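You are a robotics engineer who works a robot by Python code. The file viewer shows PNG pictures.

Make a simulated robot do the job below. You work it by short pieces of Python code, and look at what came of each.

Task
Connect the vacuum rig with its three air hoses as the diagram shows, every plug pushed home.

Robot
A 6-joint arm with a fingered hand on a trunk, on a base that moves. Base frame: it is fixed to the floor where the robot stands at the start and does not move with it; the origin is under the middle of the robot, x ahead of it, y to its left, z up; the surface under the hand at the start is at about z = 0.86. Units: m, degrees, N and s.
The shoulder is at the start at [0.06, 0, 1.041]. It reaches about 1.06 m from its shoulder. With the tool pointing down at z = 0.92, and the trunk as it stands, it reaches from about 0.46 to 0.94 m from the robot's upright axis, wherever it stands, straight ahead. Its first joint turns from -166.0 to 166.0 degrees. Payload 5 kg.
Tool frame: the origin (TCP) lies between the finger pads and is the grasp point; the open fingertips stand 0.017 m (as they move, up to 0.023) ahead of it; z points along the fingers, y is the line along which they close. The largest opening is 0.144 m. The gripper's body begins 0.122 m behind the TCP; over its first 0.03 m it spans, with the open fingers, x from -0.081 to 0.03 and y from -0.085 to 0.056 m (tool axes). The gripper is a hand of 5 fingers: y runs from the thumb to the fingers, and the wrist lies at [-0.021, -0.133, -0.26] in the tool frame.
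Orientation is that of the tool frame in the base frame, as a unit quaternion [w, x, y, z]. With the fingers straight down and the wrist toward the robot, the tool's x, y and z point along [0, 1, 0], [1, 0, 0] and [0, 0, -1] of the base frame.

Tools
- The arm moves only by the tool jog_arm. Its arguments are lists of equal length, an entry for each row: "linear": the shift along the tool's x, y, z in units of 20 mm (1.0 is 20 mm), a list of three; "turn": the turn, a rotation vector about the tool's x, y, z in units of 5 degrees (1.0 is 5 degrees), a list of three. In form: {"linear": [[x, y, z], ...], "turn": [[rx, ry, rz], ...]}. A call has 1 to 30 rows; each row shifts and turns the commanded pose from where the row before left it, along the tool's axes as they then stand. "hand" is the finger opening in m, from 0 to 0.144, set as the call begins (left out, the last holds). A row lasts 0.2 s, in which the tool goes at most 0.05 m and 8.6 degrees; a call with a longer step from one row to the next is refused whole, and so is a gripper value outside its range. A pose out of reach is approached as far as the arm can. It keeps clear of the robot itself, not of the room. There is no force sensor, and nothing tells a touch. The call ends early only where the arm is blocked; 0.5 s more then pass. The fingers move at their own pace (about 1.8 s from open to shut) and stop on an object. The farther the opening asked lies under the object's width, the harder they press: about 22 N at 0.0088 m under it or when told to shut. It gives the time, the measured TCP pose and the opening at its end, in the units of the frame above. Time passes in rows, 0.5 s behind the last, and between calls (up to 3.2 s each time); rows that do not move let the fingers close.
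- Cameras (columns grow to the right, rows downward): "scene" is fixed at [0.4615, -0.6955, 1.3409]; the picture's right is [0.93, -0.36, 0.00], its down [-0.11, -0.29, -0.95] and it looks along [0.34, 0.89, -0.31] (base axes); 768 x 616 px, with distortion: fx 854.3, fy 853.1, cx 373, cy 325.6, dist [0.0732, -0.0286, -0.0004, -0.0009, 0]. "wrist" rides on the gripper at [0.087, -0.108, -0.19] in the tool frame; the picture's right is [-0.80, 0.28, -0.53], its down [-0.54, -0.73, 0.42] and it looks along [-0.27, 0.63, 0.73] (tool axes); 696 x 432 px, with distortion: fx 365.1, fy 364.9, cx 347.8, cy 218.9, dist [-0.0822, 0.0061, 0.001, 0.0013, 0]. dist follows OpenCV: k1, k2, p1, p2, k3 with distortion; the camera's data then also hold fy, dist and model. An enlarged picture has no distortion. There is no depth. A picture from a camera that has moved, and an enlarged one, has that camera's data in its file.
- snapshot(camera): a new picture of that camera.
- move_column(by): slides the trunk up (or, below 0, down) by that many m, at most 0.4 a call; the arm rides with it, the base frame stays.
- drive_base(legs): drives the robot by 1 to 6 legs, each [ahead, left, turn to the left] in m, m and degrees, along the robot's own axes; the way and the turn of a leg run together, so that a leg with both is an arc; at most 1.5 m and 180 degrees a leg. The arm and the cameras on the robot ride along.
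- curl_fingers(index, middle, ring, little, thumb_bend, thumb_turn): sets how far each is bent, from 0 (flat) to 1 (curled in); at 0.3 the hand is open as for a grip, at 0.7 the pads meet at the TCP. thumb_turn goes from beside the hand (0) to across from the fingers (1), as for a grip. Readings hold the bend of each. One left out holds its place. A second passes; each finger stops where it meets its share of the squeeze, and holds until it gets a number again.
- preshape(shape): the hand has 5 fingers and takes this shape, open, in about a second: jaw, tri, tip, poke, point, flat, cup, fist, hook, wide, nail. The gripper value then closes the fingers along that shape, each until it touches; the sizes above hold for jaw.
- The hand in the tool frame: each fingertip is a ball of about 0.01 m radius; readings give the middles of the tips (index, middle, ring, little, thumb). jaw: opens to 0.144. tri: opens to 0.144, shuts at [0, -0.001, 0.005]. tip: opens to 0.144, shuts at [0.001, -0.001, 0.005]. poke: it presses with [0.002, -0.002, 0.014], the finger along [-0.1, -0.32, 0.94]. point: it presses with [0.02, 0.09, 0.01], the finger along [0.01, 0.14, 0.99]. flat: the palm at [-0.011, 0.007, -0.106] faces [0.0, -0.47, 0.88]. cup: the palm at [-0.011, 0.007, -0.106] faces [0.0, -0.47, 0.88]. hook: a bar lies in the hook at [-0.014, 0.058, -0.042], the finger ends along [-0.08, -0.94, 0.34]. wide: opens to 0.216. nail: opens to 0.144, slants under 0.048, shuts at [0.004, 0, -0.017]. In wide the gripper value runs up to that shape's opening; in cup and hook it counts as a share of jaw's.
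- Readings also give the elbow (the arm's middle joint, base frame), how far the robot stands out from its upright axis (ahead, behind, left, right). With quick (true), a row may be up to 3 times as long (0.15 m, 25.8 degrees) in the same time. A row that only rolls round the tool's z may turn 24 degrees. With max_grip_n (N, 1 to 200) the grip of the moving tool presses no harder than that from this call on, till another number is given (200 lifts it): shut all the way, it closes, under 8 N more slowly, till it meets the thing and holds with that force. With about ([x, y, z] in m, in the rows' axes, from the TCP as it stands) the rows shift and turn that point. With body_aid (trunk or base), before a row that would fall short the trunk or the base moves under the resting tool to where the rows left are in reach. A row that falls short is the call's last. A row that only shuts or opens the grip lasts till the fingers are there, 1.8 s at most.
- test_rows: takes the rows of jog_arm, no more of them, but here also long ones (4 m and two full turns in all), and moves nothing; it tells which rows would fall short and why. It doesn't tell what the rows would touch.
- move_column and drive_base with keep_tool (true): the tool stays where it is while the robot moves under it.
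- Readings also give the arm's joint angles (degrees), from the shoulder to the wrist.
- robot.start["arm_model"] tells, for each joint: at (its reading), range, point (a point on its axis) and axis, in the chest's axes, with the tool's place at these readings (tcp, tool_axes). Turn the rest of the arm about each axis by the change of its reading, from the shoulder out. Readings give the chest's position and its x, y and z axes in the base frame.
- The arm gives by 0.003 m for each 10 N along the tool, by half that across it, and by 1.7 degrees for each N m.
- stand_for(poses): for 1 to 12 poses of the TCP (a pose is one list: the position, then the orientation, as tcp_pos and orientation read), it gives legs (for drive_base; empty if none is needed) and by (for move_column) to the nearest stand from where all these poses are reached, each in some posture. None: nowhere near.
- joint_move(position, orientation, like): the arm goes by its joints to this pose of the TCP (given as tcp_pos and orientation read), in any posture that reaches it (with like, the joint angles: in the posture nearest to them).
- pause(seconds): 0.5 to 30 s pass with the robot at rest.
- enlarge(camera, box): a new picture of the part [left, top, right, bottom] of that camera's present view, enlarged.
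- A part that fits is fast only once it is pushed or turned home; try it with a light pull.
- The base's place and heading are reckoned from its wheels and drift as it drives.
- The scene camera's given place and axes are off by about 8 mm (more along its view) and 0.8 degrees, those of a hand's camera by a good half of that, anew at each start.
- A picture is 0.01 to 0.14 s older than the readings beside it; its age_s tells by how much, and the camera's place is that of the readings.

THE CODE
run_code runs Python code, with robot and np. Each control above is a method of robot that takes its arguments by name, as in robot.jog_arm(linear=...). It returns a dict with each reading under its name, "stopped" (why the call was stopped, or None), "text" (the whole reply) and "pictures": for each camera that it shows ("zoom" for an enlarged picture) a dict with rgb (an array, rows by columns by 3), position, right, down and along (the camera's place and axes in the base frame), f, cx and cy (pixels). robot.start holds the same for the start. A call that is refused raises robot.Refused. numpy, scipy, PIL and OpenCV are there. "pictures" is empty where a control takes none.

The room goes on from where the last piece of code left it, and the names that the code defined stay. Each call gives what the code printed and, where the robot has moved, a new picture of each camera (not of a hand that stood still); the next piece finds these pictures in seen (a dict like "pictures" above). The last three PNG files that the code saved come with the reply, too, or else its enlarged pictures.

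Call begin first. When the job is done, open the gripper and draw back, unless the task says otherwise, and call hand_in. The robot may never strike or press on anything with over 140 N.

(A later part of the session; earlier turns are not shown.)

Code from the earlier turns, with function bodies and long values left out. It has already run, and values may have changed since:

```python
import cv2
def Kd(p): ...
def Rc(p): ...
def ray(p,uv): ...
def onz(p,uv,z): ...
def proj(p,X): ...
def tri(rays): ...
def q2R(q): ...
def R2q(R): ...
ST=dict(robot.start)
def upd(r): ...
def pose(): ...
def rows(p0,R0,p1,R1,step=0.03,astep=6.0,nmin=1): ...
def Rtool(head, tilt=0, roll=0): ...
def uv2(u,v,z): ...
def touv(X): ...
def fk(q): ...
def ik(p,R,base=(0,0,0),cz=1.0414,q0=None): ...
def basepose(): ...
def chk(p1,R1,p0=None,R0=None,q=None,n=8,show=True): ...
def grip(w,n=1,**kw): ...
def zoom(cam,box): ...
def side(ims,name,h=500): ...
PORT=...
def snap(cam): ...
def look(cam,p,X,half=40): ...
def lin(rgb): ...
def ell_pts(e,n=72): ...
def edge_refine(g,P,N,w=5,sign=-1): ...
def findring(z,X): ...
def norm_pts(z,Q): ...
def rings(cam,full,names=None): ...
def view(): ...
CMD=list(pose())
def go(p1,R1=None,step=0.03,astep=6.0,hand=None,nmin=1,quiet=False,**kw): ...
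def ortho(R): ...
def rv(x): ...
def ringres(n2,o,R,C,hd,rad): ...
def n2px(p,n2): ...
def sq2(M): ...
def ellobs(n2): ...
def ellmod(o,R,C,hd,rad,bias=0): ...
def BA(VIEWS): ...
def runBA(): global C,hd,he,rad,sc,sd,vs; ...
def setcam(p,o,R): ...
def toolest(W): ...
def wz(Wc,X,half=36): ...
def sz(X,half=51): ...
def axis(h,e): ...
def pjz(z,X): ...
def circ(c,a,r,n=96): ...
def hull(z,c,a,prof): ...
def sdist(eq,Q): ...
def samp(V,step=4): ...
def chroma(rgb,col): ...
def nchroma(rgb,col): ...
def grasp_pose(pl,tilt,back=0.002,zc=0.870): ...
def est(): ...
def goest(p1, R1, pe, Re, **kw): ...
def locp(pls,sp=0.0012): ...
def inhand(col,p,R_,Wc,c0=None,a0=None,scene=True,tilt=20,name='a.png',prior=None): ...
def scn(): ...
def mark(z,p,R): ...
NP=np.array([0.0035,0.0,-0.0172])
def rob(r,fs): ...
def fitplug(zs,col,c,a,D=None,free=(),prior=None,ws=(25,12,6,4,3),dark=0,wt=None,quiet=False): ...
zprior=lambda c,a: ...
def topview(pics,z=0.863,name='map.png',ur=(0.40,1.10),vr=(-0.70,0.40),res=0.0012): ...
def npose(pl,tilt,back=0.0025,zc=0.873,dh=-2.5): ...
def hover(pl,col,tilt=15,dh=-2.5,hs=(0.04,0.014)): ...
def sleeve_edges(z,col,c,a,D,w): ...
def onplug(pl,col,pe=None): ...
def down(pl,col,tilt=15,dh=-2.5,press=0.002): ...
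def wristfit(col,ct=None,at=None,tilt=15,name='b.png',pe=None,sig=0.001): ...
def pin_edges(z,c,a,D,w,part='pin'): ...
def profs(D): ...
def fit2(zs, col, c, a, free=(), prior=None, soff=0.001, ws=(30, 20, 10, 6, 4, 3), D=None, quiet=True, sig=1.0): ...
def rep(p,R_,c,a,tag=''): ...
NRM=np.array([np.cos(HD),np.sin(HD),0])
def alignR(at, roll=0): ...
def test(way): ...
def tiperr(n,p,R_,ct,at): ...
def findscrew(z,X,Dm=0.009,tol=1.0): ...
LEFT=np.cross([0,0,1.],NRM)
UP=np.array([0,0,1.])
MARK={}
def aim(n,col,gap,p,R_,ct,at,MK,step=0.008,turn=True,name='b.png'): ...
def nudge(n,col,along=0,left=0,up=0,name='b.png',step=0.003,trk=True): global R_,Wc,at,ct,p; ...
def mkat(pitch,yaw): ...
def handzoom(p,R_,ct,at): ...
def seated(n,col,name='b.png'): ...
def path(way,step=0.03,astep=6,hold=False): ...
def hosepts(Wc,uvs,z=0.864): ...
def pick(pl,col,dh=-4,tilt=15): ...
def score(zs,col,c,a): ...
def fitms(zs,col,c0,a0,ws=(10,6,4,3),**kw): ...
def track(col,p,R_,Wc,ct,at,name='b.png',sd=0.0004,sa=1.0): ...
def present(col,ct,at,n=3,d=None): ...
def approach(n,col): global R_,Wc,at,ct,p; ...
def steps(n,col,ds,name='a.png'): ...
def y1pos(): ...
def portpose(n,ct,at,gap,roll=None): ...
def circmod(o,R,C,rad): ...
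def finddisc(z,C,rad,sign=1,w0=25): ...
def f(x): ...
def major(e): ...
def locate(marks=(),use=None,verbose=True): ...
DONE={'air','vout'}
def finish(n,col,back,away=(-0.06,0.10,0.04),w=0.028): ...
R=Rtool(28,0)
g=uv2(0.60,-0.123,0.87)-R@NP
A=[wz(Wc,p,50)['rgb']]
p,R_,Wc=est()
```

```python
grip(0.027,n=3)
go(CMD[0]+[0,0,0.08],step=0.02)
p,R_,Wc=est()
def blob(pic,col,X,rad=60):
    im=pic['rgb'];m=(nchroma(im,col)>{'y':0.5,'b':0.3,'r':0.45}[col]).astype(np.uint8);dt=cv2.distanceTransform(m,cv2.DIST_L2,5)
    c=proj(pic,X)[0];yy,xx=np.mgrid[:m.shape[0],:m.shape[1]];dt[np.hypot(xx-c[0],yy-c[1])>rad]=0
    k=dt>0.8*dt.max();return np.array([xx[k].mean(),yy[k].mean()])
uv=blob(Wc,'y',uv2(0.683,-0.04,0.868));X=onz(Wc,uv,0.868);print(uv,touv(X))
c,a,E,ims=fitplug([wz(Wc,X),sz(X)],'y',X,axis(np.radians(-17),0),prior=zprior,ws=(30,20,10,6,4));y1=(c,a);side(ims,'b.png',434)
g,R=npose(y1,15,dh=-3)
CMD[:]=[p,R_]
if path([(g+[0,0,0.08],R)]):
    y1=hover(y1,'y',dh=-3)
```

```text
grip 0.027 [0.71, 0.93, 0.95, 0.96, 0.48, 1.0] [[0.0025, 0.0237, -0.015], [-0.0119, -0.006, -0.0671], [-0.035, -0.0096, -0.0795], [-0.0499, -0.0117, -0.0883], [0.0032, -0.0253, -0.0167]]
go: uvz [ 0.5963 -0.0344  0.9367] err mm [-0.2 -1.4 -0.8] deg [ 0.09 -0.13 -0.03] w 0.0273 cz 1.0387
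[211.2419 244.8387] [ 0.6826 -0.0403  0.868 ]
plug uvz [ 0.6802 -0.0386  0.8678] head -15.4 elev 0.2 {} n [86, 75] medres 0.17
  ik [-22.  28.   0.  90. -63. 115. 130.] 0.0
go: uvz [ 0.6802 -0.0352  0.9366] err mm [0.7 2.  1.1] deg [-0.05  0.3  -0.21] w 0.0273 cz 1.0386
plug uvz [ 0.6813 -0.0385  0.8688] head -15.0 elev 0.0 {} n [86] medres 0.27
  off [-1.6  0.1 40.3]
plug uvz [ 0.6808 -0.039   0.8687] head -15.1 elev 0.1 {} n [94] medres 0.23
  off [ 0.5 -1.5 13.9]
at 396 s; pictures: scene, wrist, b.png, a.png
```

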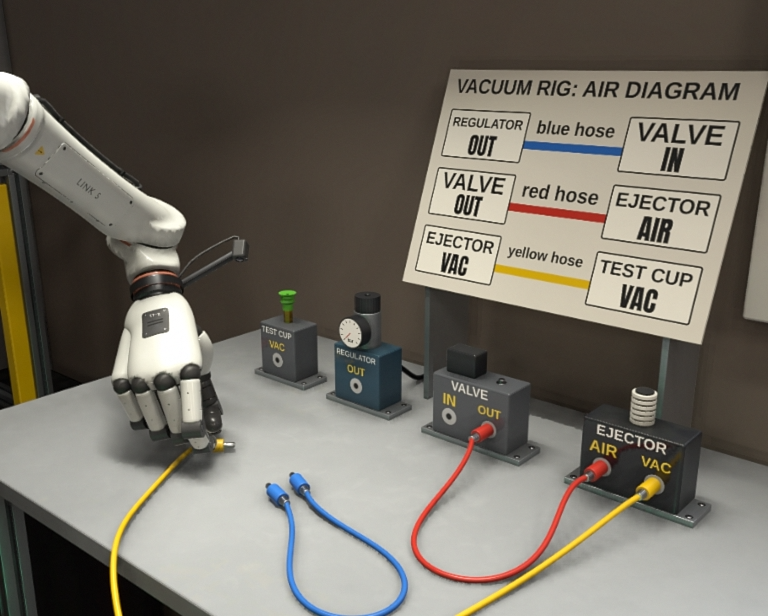

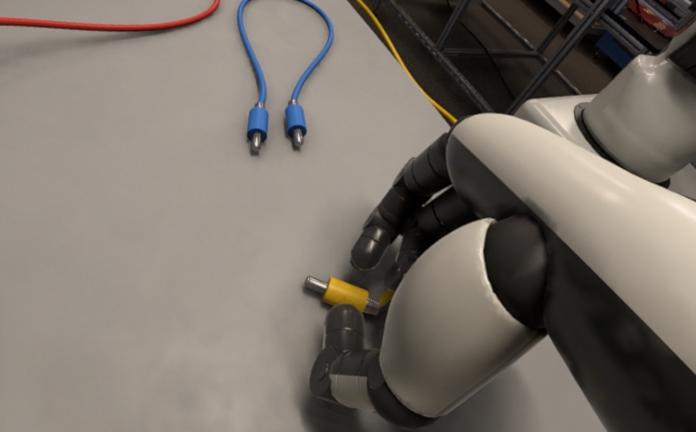

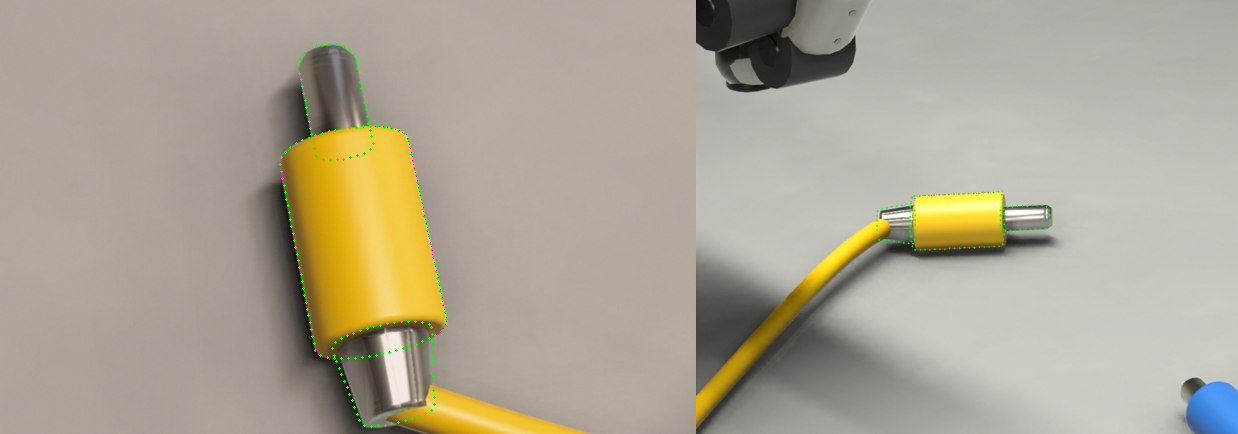

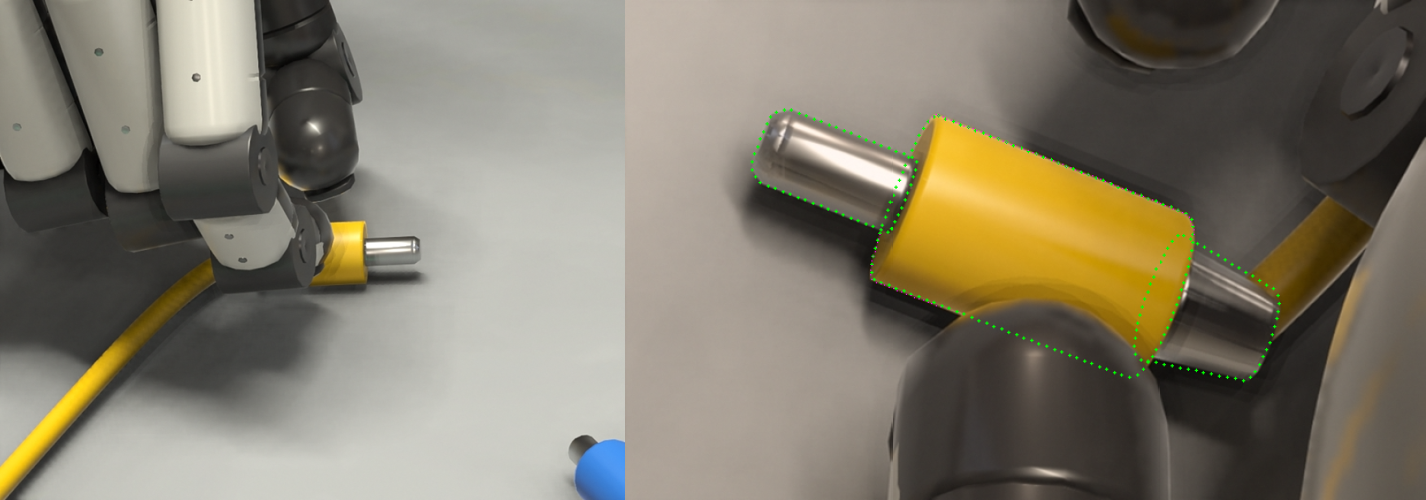

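```python
ct,at=pick(y1,'y',dh=-3)
ok=path([(uv2(0.68,0.0,0.90),Rtool(10,15)),(uv2(0.68,0.09,0.92),Rtool(30,15))],step=0.01,astep=4,hold=True)
p,R_,Wc=est()
topview([Wc,scn()])
```

```text
plug uvz [ 0.6808 -0.039   0.8687] head -15.1 elev 0.1 {} n [94] medres 0.23
plug uvz [ 0.6817 -0.0384  0.8698] head -15.2 elev -0.2 {} n [142] medres 0.58
  off [-0.6  0.8  1.8]
plug uvz [ 0.6815 -0.0387  0.8698] head -15.5 elev -0.4 {} n [149] medres 0.52
  off [ 0.   0.1 -0.8] plug in tool [  5.5   0.9 -14.2] [0.0035, 0.0238, -0.0162] [0.0033, -0.0251, -0.0177]
grip 0.0132 [0.74, 0.94, 0.96, 0.97, 0.51, 1.0] [[0.0049, 0.0151, -0.0166], [-0.0123, -0.0051, -0.0679], [-0.0344, -0.0109, -0.0798], [-0.0508, -0.0124, -0.0888], [0.0039, -0.0187, -0.0189]]
go: uvz [ 0.6815 -0.0382  0.8705] err mm [ 0.6 -1.1 -1. ] deg [-0.08  0.19  0.17] w 0.0107 cz 1.0386
grip 0.01 [0.74, 1.0, 1.0, 1.0, 0.51, 1.0] [[0.0049, 0.0141, -0.0163], [-0.0123, -0.0035, -0.0821], [-0.0357, -0.0057, -0.0919], [-0.0532, -0.0083, -0.1007], [0.0026, -0.0184, -0.0177]]
  fit {} n [(84, 79)] med 0.25 soff [0. 0. 0.]
picked in tool [  4.38  -2.   -13.3 ] pitch 14.7 yaw -6.1 tip [30.21 -4.84 -6.53]
  ik [-28.  22.   0. 104. -63.  93. 129.] 0.0
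  ik [-37.  19.   0. 104. -65.  88. 122.] 0.0
go: uvz [ 0.6772 -0.0003  0.898 ] err mm [-2.8 -0.3 -2. ] deg [ 0.07 -0.02 -0.04] w 0.009 cz 1.0386
go: uvz [0.6779 0.0912 0.9186] err mm [-2.1  1.2 -1.4] deg [ 0.15 -0.38  0.19] w 0.0088 cz 1.0386
at 406 s; pictures: scene, wrist, a.png, b.png, map.png
```

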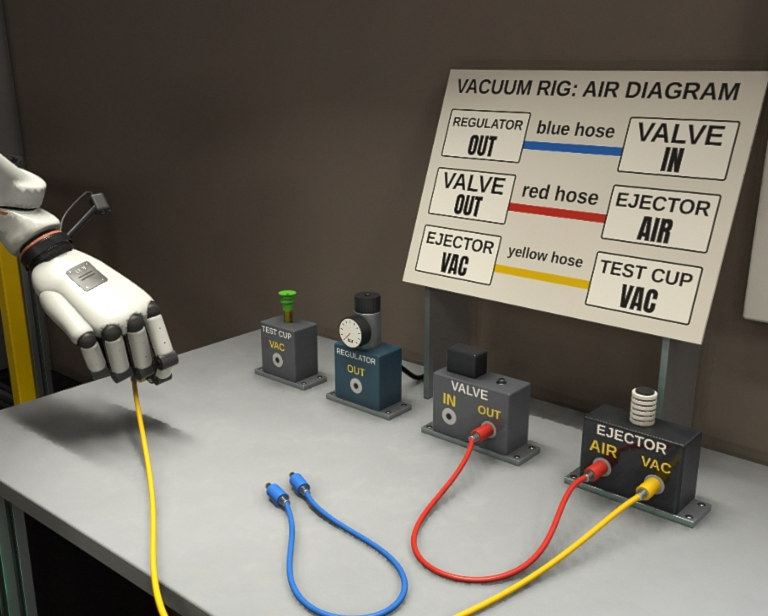

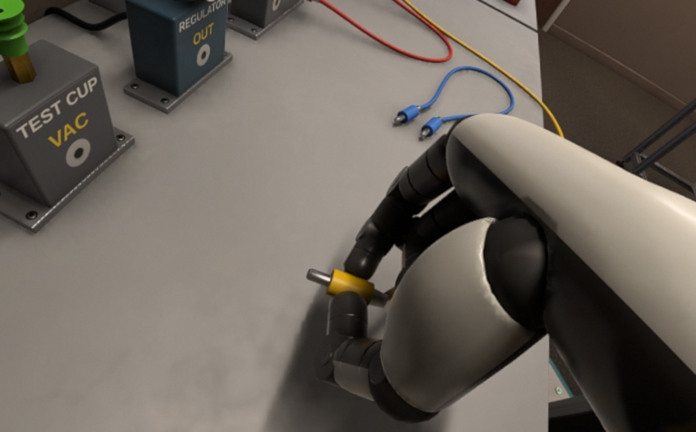

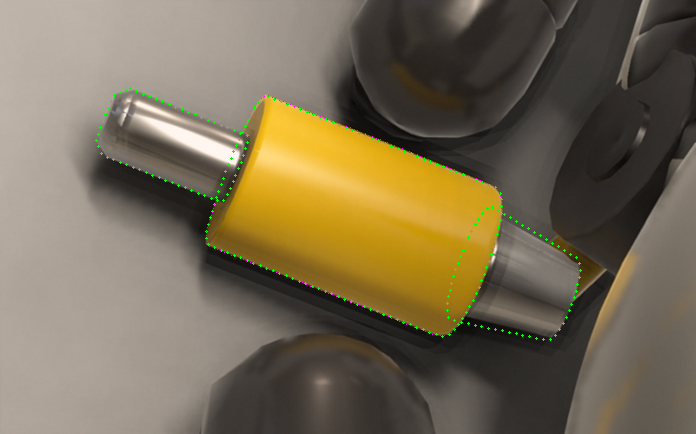

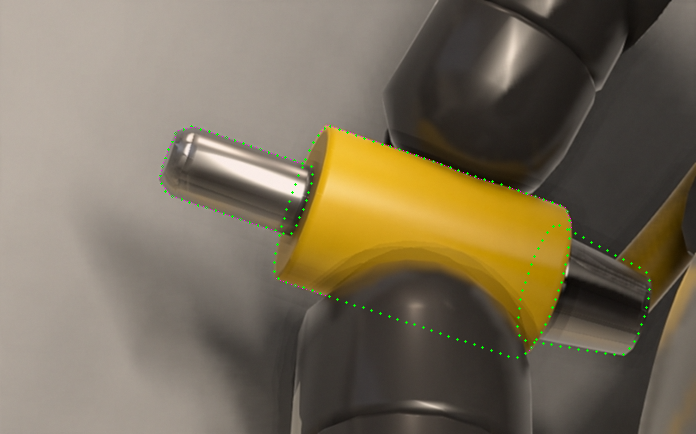

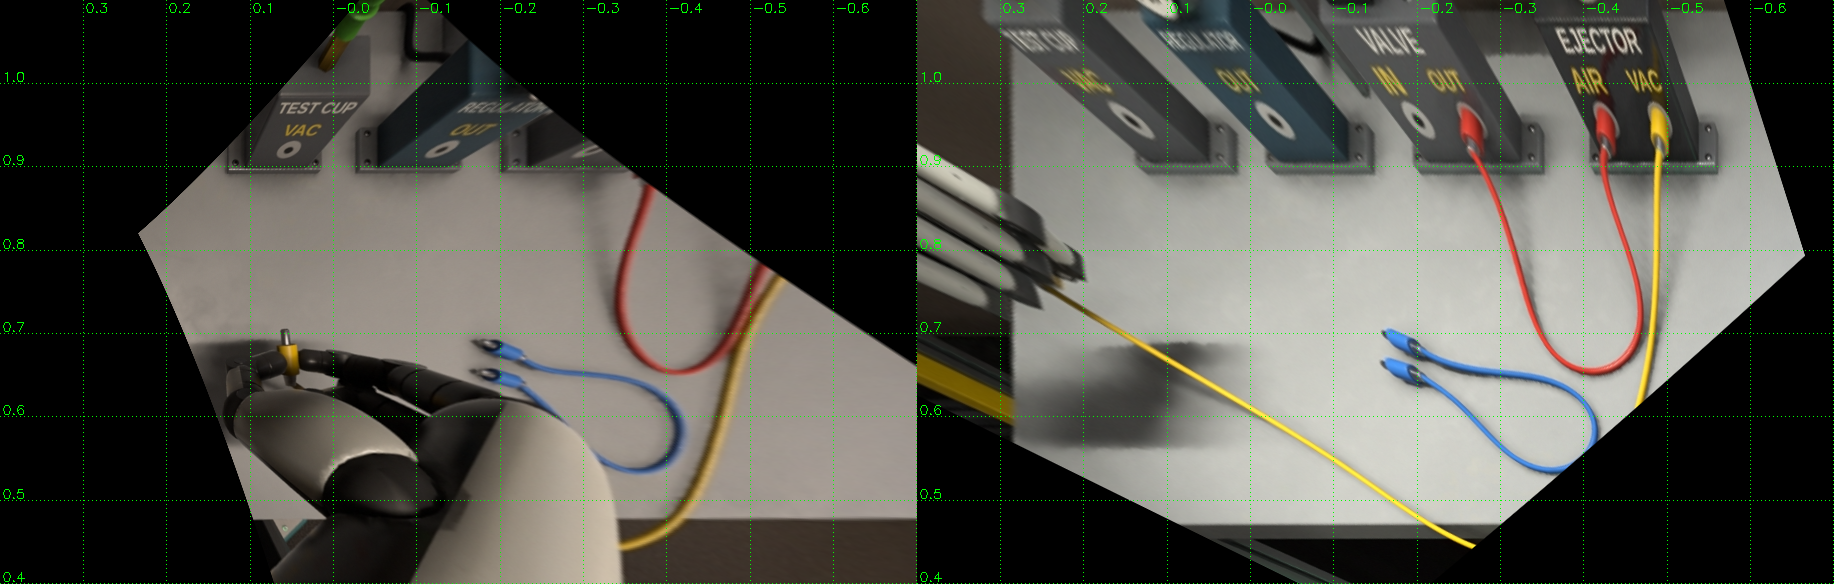

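```python
ok=path([(uv2(0.62,0.15,0.92),Rtool(60,12)),(uv2(0.60,0.225,0.92),Rtool(75,12))],step=0.01,astep=4,hold=True)
p,R_,Wc=est()
topview([Wc,scn()])
```

```text
ik [-46.   8.   0. 118. -65.  72. 113.] 0.0
  ik [-52.   9.   0. 117. -66.  66. 109.] 0.0
go: uvz [0.6183 0.1503 0.9191] err mm [-1.7  0.3 -0.9] deg [-0.14 -0.06 -0.03] w 0.0095 cz 1.0394
go: uvz [0.5992 0.2239 0.9176] err mm [-0.8 -1.1 -2.4] deg [ 0.39 -0.07  0.15] w 0.0095 cz 1.0394
at 410 s; pictures: scene, wrist, map.png
```

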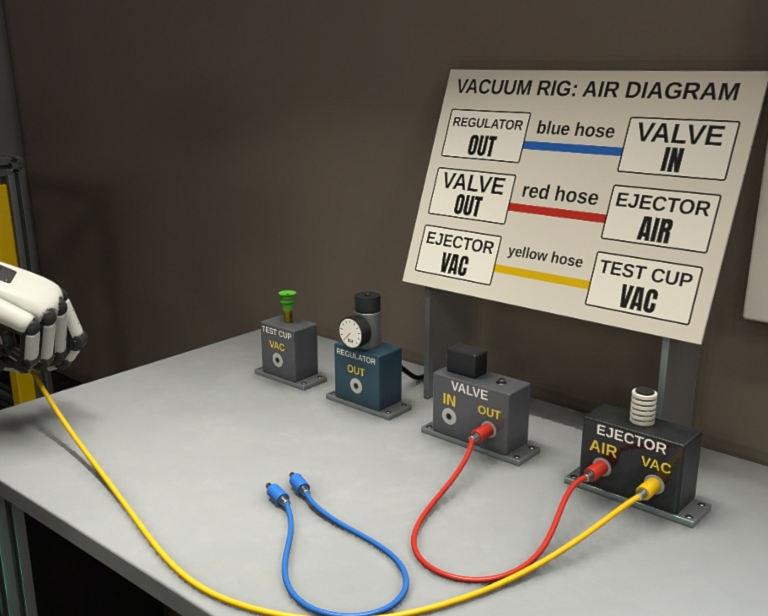

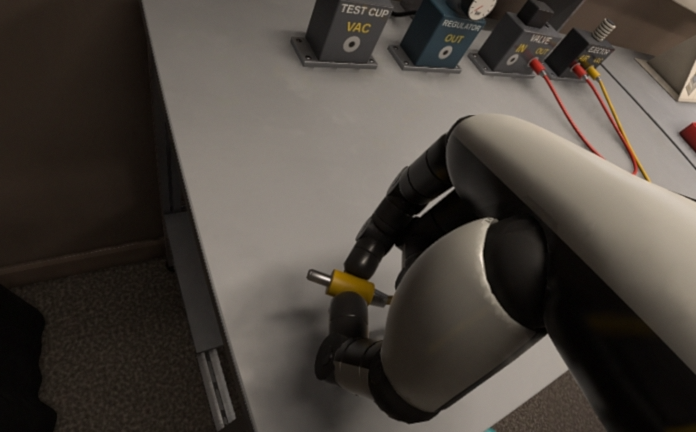

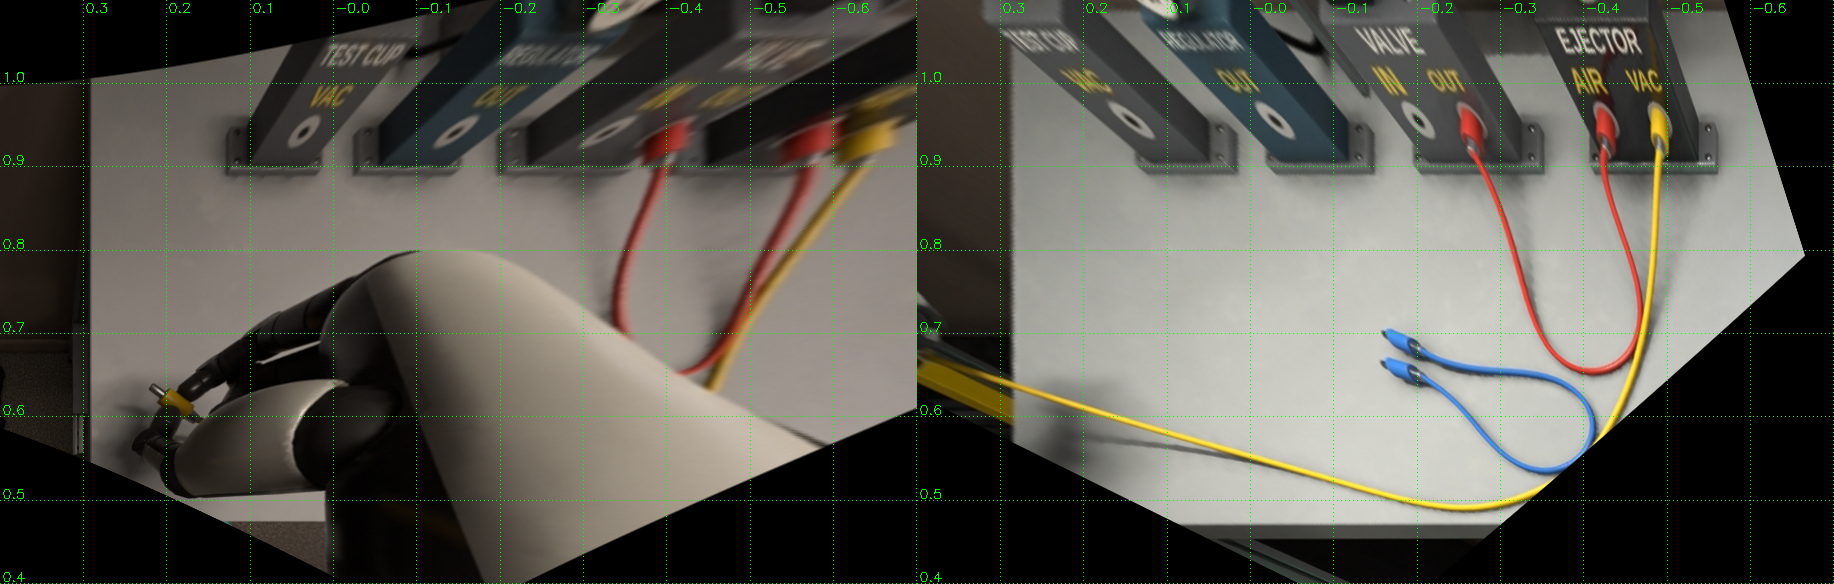

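```python
ok=path([(uv2(0.69,0.17,0.92),Rtool(45,14)),(uv2(0.75,0.08,0.92),Rtool(-12,15))],step=0.01,astep=4,hold=True)
if ok: ct,at=present('y',ct,at,3,d=uv2(0.002,-0.002,-0.002))
topview([scn()])
```

```text
ik [-43.  22.   0. 100. -66.  83. 115.] 0.0
  ik [-29.  45.   0.  63. -71. 128. 120.] 0.0
go: uvz [0.6877 0.1695 0.9204] err mm [-2.3 -0.5  0.4] deg [ 0.23 -0.2   0.19] w 0.0091 cz 1.0394
go: uvz [0.7471 0.0793 0.918 ] err mm [-2.9 -0.7 -2. ] deg [0.19 0.27 0.54] w 0.0088 cz 1.0381
 in tool [  4.5   -2.09 -12.1 ] pitch 14.9 yaw -3.9 tip [30.39 -3.91 -5.22]
 in tool [  4.44  -1.99 -11.9 ] pitch 14.9 yaw -4.2 tip [30.32 -3.96 -5.03]
 in tool [  4.36  -1.89 -11.72] pitch 14.8 yaw -4.2 tip [30.25 -3.88 -4.86]
MEAN in tool [  4.43  -1.99 -11.9 ] pitch 14.9 yaw -4.1 tip [30.32 -3.92 -5.03]
[0.005, 0.0135, -0.0151] [0.0045, -0.0174, -0.0181]
at 420 s; pictures: scene, wrist, a.png, map.png
```

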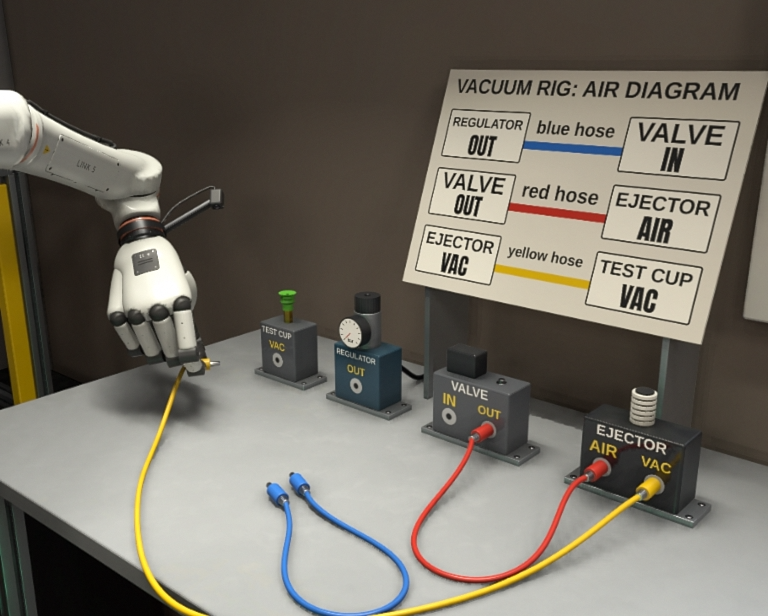

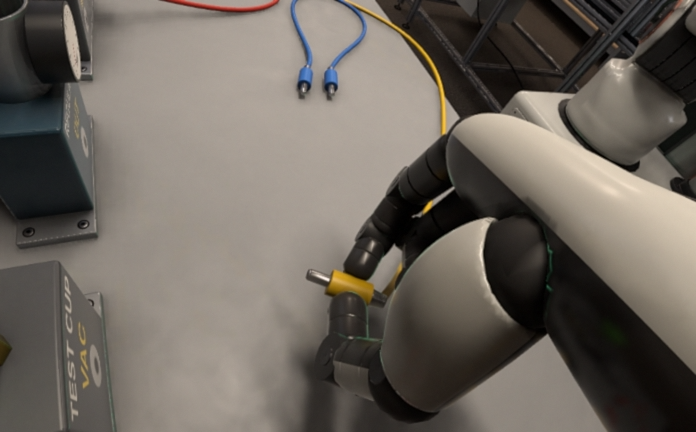

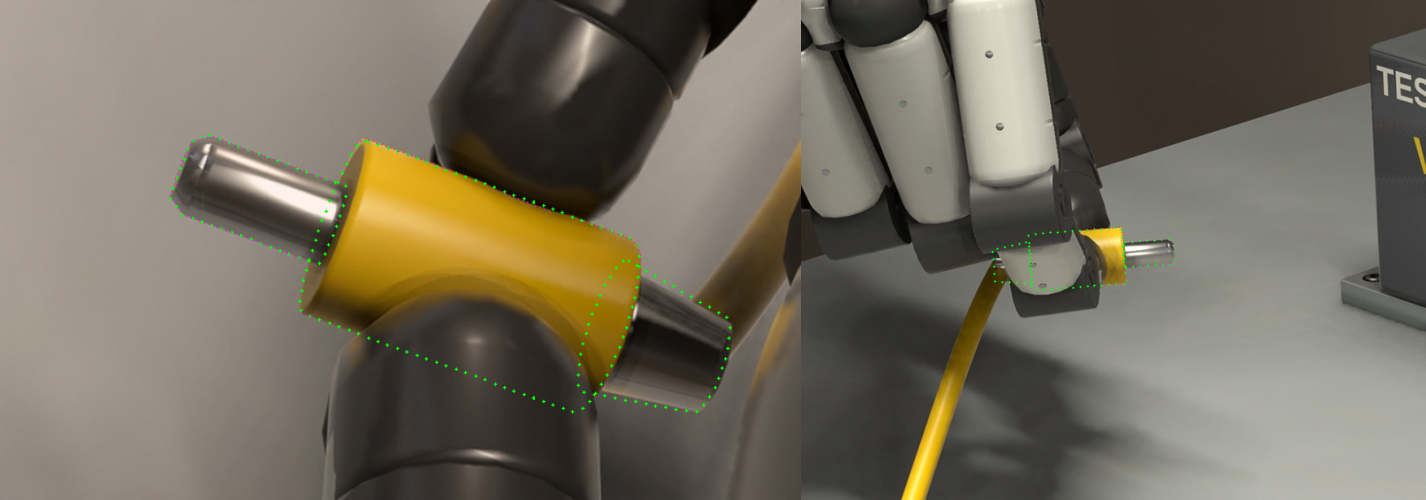

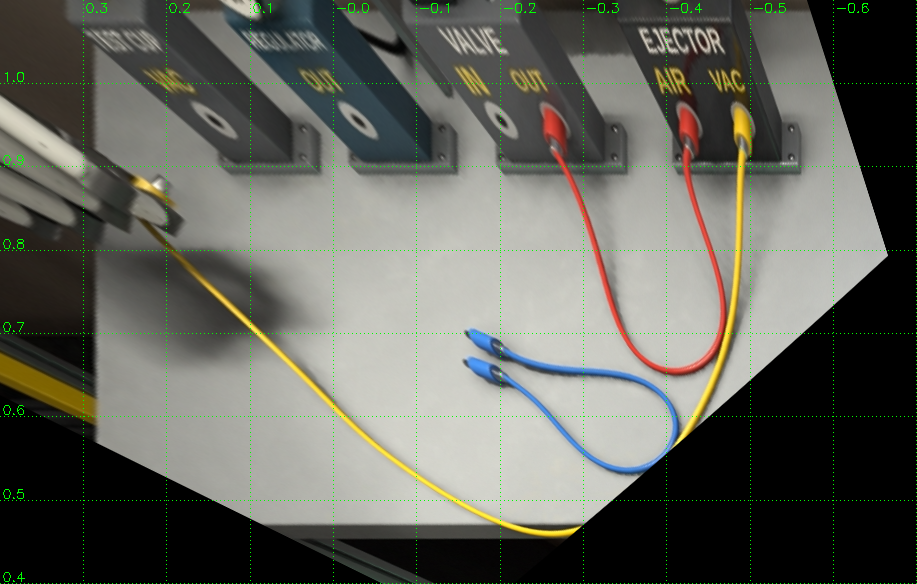

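```python
ROLL=0
a_,b_=portpose('cup',ct,at,0.07);print(chk(*portpose('cup',ct,at,-0.024),n=3,show=False))
path([(a_,b_)],step=0.01,astep=4,hold=True);upd(robot.pause(seconds=0.5))
p,R_,Wc=locate(['vaLf','vaLb']);ct,at=track('y',p,R_,Wc,ct,at);e=tiperr('cup',p,R_,ct,at)
def addmarks(Wc,lst):
    for nm,port,hw in lst:
        for fn,du in(('f',0.008),('b',0.042)):
            X=PORT[port]+LEFT*hw+NRM*du-UP*0.0278;u,v=proj(Wc,X)[0]
            if not(10<u<686 and 10<v<422): print(nm+fn,'out');continue
            z=wz(Wc,X);b=findscrew(z,X,tol=1.3)
            if b: Y=onz(z,b[1],X[2]);MARK[nm+fn]=Y;print(nm+fn,(Y-PORT[port])@NRM*1000,(Y-PORT[port])@LEFT*1000)
            else: print(nm+fn,'none')
addmarks(Wc,[('cuL','cup',0.044),('reL','reg',0.049)])
```

```text
(array([-25.7494,  52.2127,   0.    ,  56.5821, -69.3502,  98.7496,
       103.6819]), np.float64(2.65259128985899e-15))
  ik [-29.  37.   0.  82. -66.  91. 117.] 0.0
go: uvz [0.7959 0.0719 0.8814] err mm [-0.2  0.5 -2. ] deg [ 0.08 -0.19  0.16] w 0.0086 cz 1.0381
locate ['cup', 'reg', 'vaLf'] uvz [0.7953 0.0717 0.8813] corr [-0.4 -0.6 -0.2] res 0.9 vs cmd [-0.8  0.4 -2.1]
track in tool [  4.59  -1.74 -12.06] pitch 14.4 yaw -3.5 tip [30.54 -3.37 -5.39]
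tip rel port: along -70.8 left -0.25 up -1.66 mm; yaw -0.7 pitch 0.6
cuLf 7.98589463454859 47.174670595862935
cuLb 41.98491119721642 47.16272876316313
reLf 7.987672976381683 52.196282714940075
reLb none
at 422 s; pictures: scene, wrist, b.png
```

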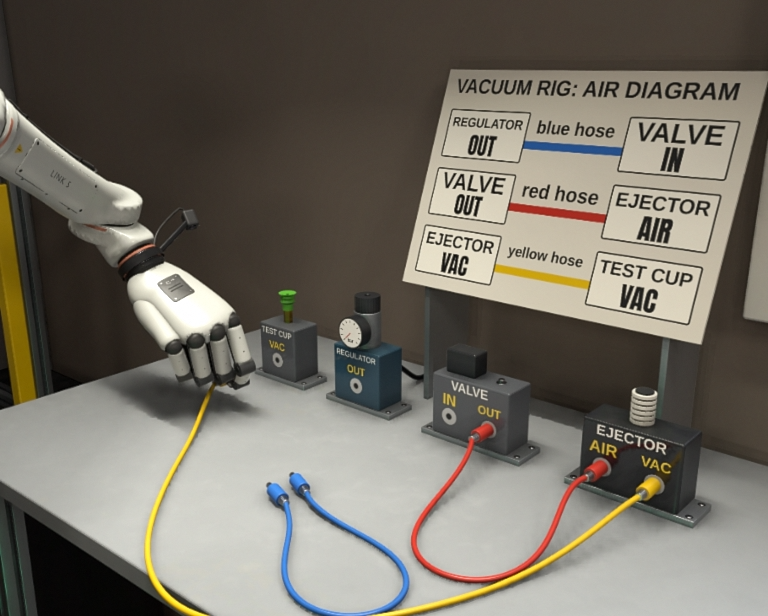

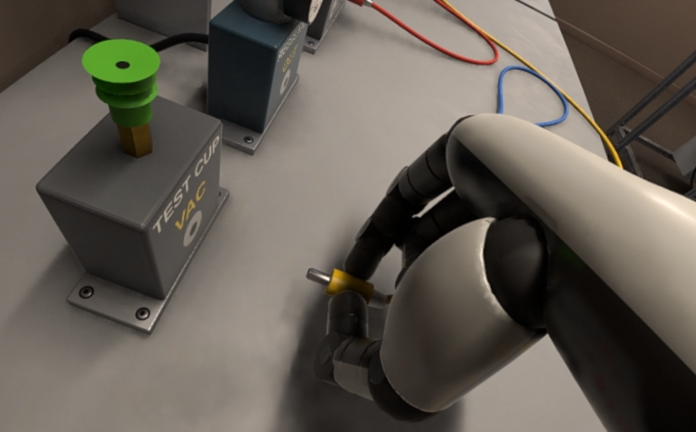

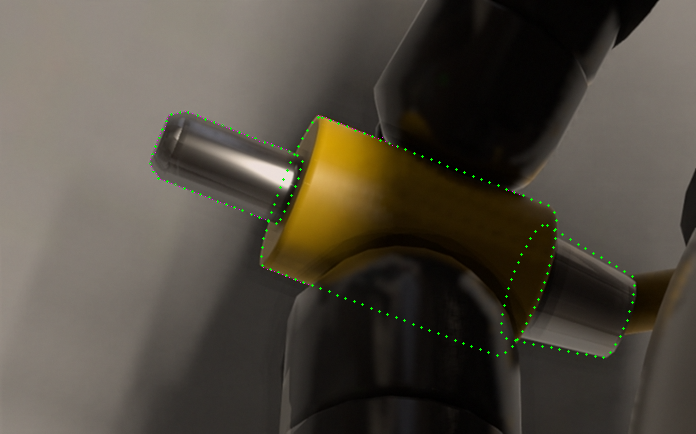

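```python
for sn,sg in(('L',1),('R',-1)):
    for fn,du in(('f',0.008),('b',0.042)):
        MARK['re'+sn+fn]=PORT['reg']+LEFT*0.0521*sg+NRM*du-UP*0.0278
MK=['cuLf','cuLb','reLf','reLb']
p,R_,Wc,ct,at=aim('cup','y',0.042,p,R_,ct,at,MK)
e=approach('cup','y');print(ST['joint angles'])
```

```text
locate ['cup', 'cuLf', 'cuLb', 'reLf'] uvz [0.8239 0.0717 0.8847] corr [-0.3 -0.8 -0.8] res 1.0 vs cmd [0.  0.1 1.4]
track in tool [  4.5   -1.78 -12.12] pitch 14.6 yaw -4.0 tip [30.42 -3.65 -5.39]
tip rel port: along -42.1 left 0.48 up 1.36 mm; yaw 0.8 pitch -0.2
locate ['cuLf', 'cuLb'] uvz [0.8462 0.0712 0.8826] corr [ 0.5 -0.6  0.1] res 1.0 vs cmd [ 0.1 -0.3 -0.7]
track in tool [  4.33  -1.84 -12.23] pitch 14.5 yaw -4.0 tip [30.25 -3.7  -5.5 ]
tip rel port: along -20.0 left -0.28 up -0.59 mm; yaw -0.2 pitch 0.0
tip rel port: along -20.0 left -0.28 up -0.59 mm; yaw -0.2 pitch 0.0
locate ['cuLf', 'cuLb'] uvz [0.8565 0.0709 0.883 ] corr [-0.4  0.1 -0.3] res 0.5 vs cmd [-0.6 -0.8 -0.6]
tip rel port: along -9.8 left -0.64 up -0.12 mm; yaw -0.2 pitch 0.1
locate ['cuLf', 'cuLb'] uvz [0.8611 0.0703 0.8825] corr [ 0.1 -1.3  0.2] res 1.4 vs cmd [-0.7 -1.8 -1.2]
tip rel port: along -5.1 left -1.18 up -0.63 mm; yaw -0.2 pitch 0.1
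locate ['cuLf', 'cuLb'] uvz [0.8638 0.0711 0.8829] corr [-0.4  0.3  0.1] res 0.6 vs cmd [-1.2 -1.9 -1.3]
tip rel port: along -2.5 left -0.36 up -0.25 mm; yaw -0.2 pitch 0.1
[-26.8, 47.5, 0.0, 64.7, -68.4, 96.3, 107.6]
at 430 s; pictures: scene, wrist, b.png, a.png
```

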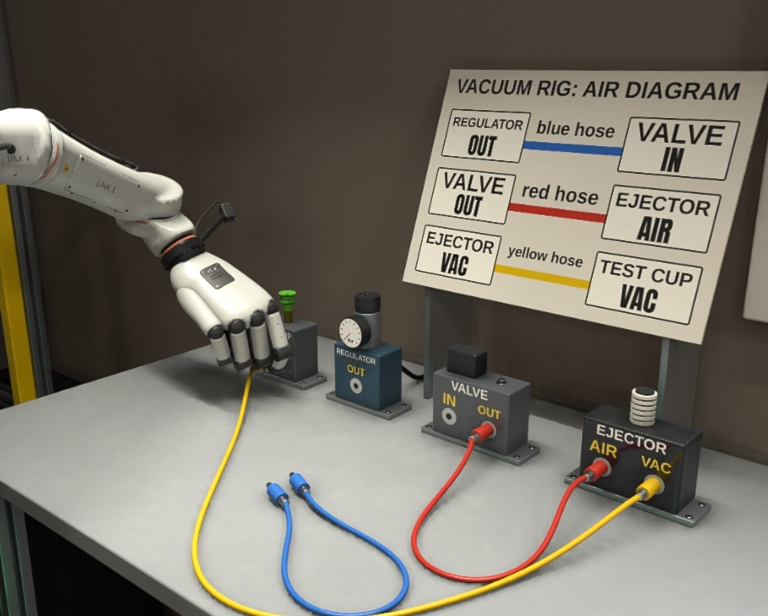

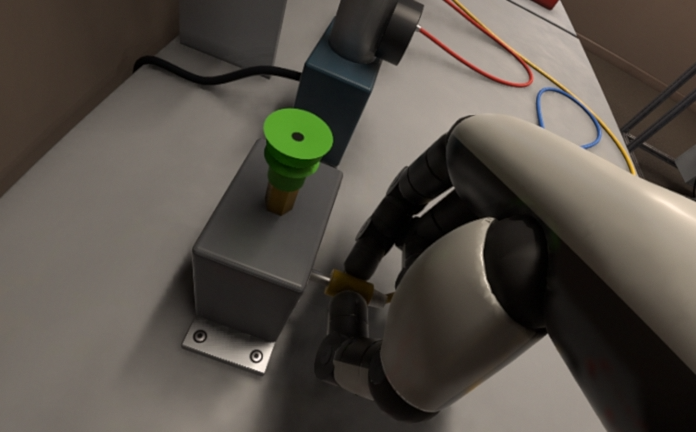

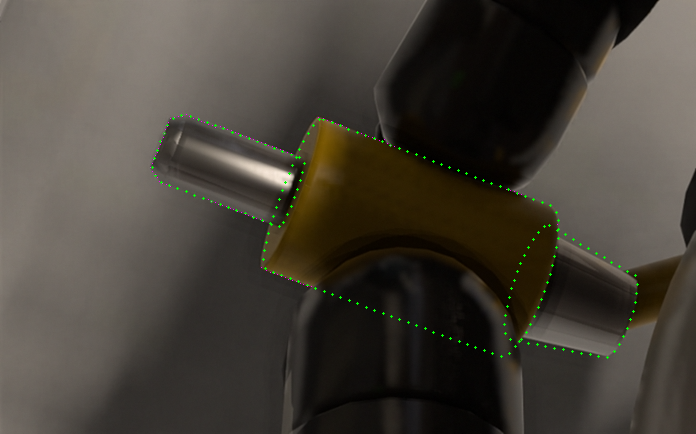

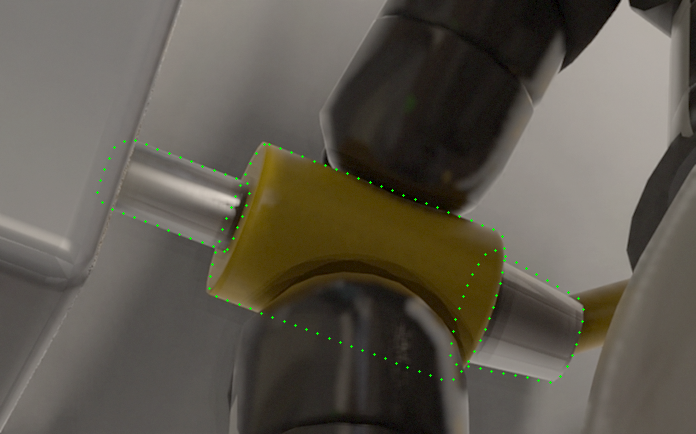

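```python
e=steps('cup','y',[(3,0.2,0.1),3,3])
```

```text
locate ['cuLf', 'cuLb'] uvz [0.8667 0.0712 0.8828] corr [ 0.7 -0.8  0.1] res 1.2 vs cmd [-1.3 -2.  -1.5]
tip rel port: along 0.4 left -0.30 up -0.39 mm; yaw -0.2 pitch 0.0
      0.009 [0.0048, 0.014, -0.0164] [0.0043, -0.0176, -0.0175]
locate ['cuLf', 'cuLb'] uvz [0.8695 0.071  0.8831] corr [ 0.  -0.1 -0.1] res 0.3 vs cmd [-1.4 -2.2 -1.1]
tip rel port: along 3.2 left -0.52 up 0.04 mm; yaw -0.2 pitch 0.2
      0.0084 [0.0048, 0.0138, -0.016] [0.0036, -0.0166, -0.0184]
locate ['cuLf', 'cuLb'] uvz [0.8733 0.0714 0.8839] corr [ 0.7 -0.4 -0. ] res 1.0 vs cmd [-0.7 -1.8 -0.3]
tip rel port: along 7.0 left -0.16 up 0.78 mm; yaw -0.3 pitch 0.1
      0.0079 [0.0048, 0.0138, -0.016] [0.0036, -0.0166, -0.0184]
at 433 s; pictures: scene, wrist, a.png
```

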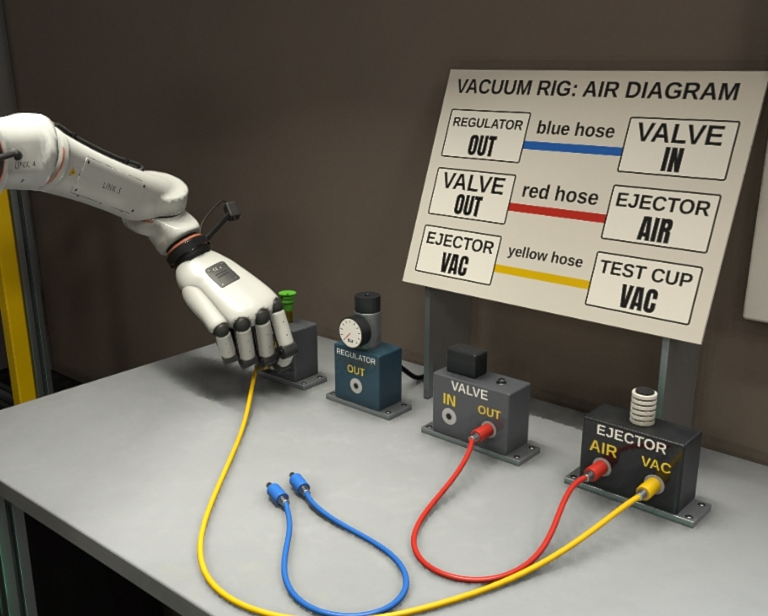

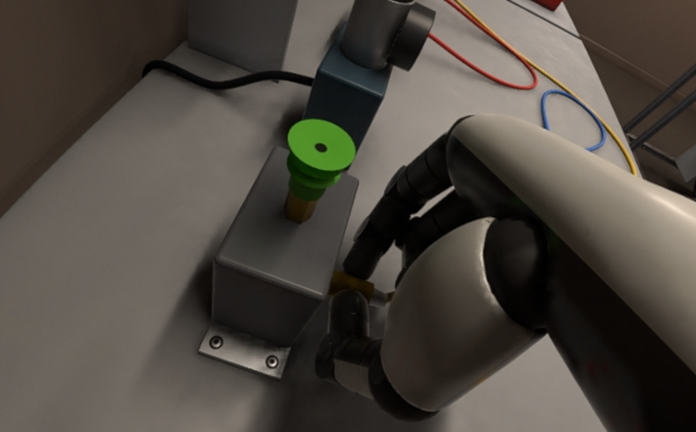

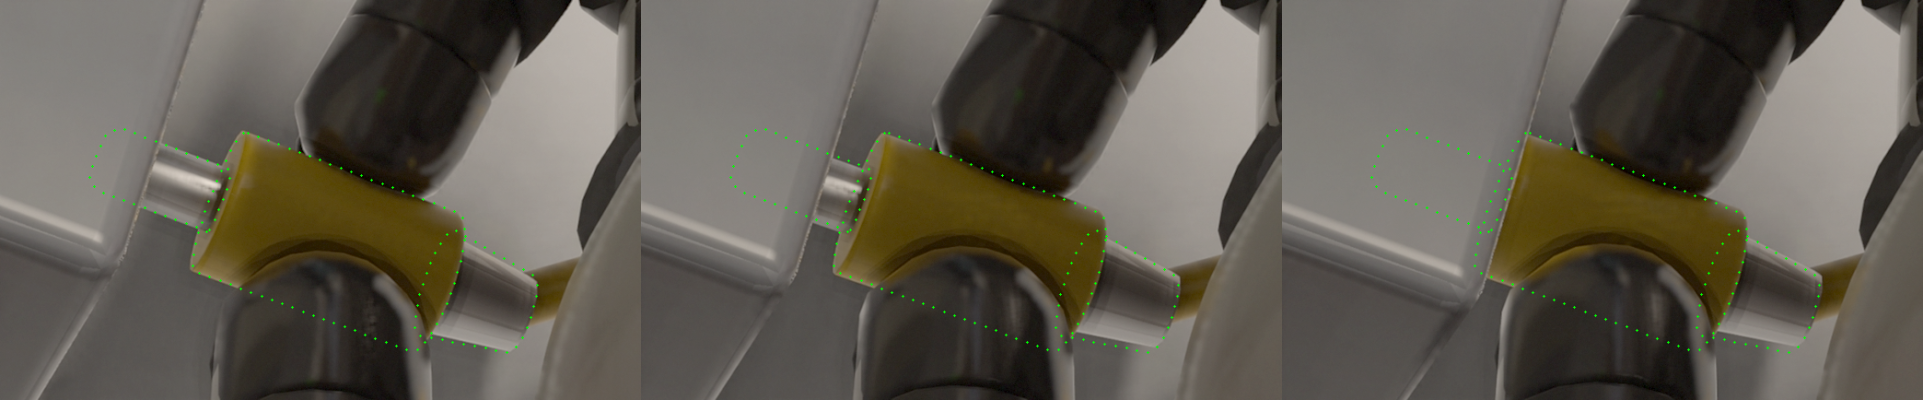

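```python
steps('cup','y',[3,2])
```

```text
locate ['cuLf', 'cuLb'] uvz [0.8743 0.0716 0.8835] corr [ 0.7 -0.6 -0. ] res 1.1 vs cmd [-2.7 -1.6 -0.7]
tip rel port: along 8.0 left 0.05 up 0.39 mm; yaw -0.3 pitch 0.1
      0.0079 [0.0048, 0.0138, -0.016] [0.0036, -0.0166, -0.0184]
locate ['cuLf', 'cuLb'] uvz [0.8755 0.0714 0.8829] corr [ 0.1 -0.2  0.2] res 0.4 vs cmd [-3.4 -1.8 -1.3]
tip rel port: along 9.3 left -0.18 up -0.20 mm; yaw -0.3 pitch 0.1
      0.0079 [0.0048, 0.0138, -0.016] [0.0028, -0.0169, -0.0191]
at 436 s; pictures: scene, wrist, a.png
```

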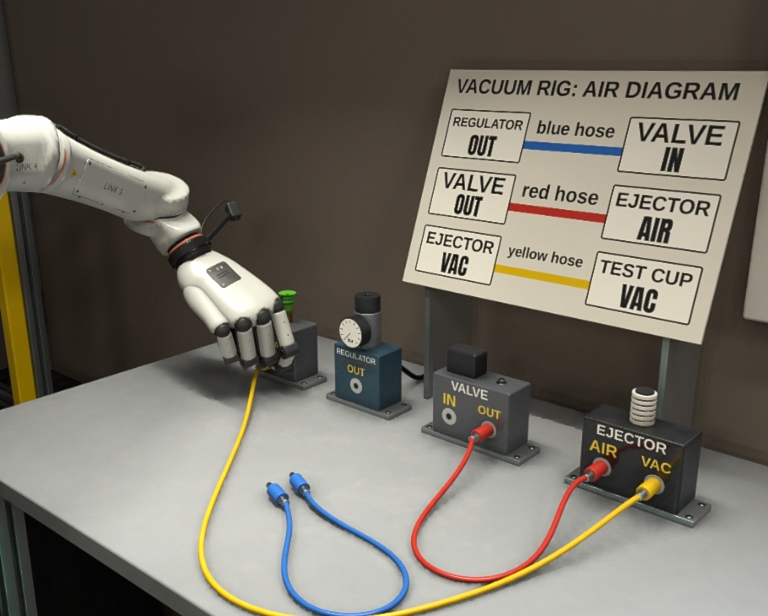

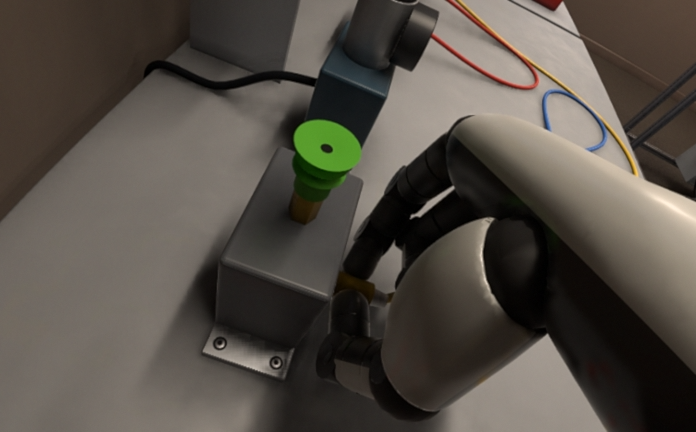

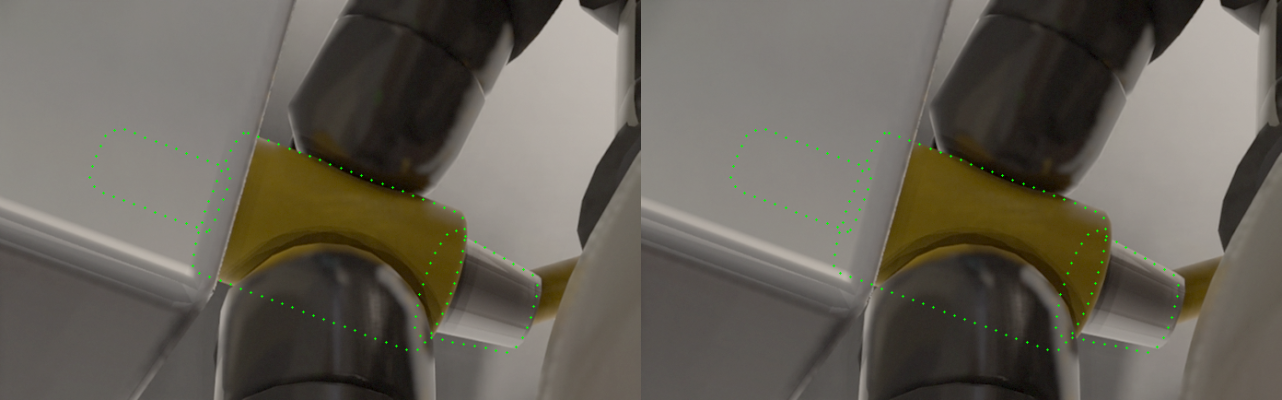

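```python
grip(0.0,n=3,max_grip_n=200)
steps('cup','y',[2,2,2])
```

```text
grip 0.0078 [0.74, 1.0, 1.0, 1.0, 0.53, 1.0] [[0.0046, 0.013, -0.016], [-0.0114, -0.003, -0.0828], [-0.0352, -0.0063, -0.0925], [-0.0532, -0.0083, -0.1007], [0.004, -0.0154, -0.0184]]
locate ['cuLf', 'cuLb'] uvz [0.8768 0.0723 0.8833] corr [-0.2 -0.7 -0.3] res 0.9 vs cmd [-4.2 -0.9 -0.9]
tip rel port: along 10.5 left 0.71 up 0.24 mm; yaw -0.3 pitch 0.2
      0.0078 [0.0046, 0.013, -0.016] [0.003, -0.0159, -0.018]
locate ['cuLf', 'cuLb'] uvz [0.88   0.0723 0.8833] corr [-1.  -1.  -0.1] res 1.7 vs cmd [-2.9 -0.8 -0.9]
tip rel port: along 13.7 left 0.78 up 0.25 mm; yaw -0.3 pitch 0.2
      0.0078 [0.0046, 0.013, -0.016] [0.0043, -0.0153, -0.0182]
locate ['cuLf', 'cuLb'] uvz [0.881  0.0724 0.8834] corr [ 0.1  0.  -0.4] res 0.5 vs cmd [-3.9 -0.8 -0.8]
tip rel port: along 14.8 left 0.82 up 0.35 mm; yaw -0.4 pitch 0.2
      0.0078 [0.0046, 0.013, -0.016] [0.0043, -0.0153, -0.0182]
at 439 s; pictures: scene, wrist, a.png
```

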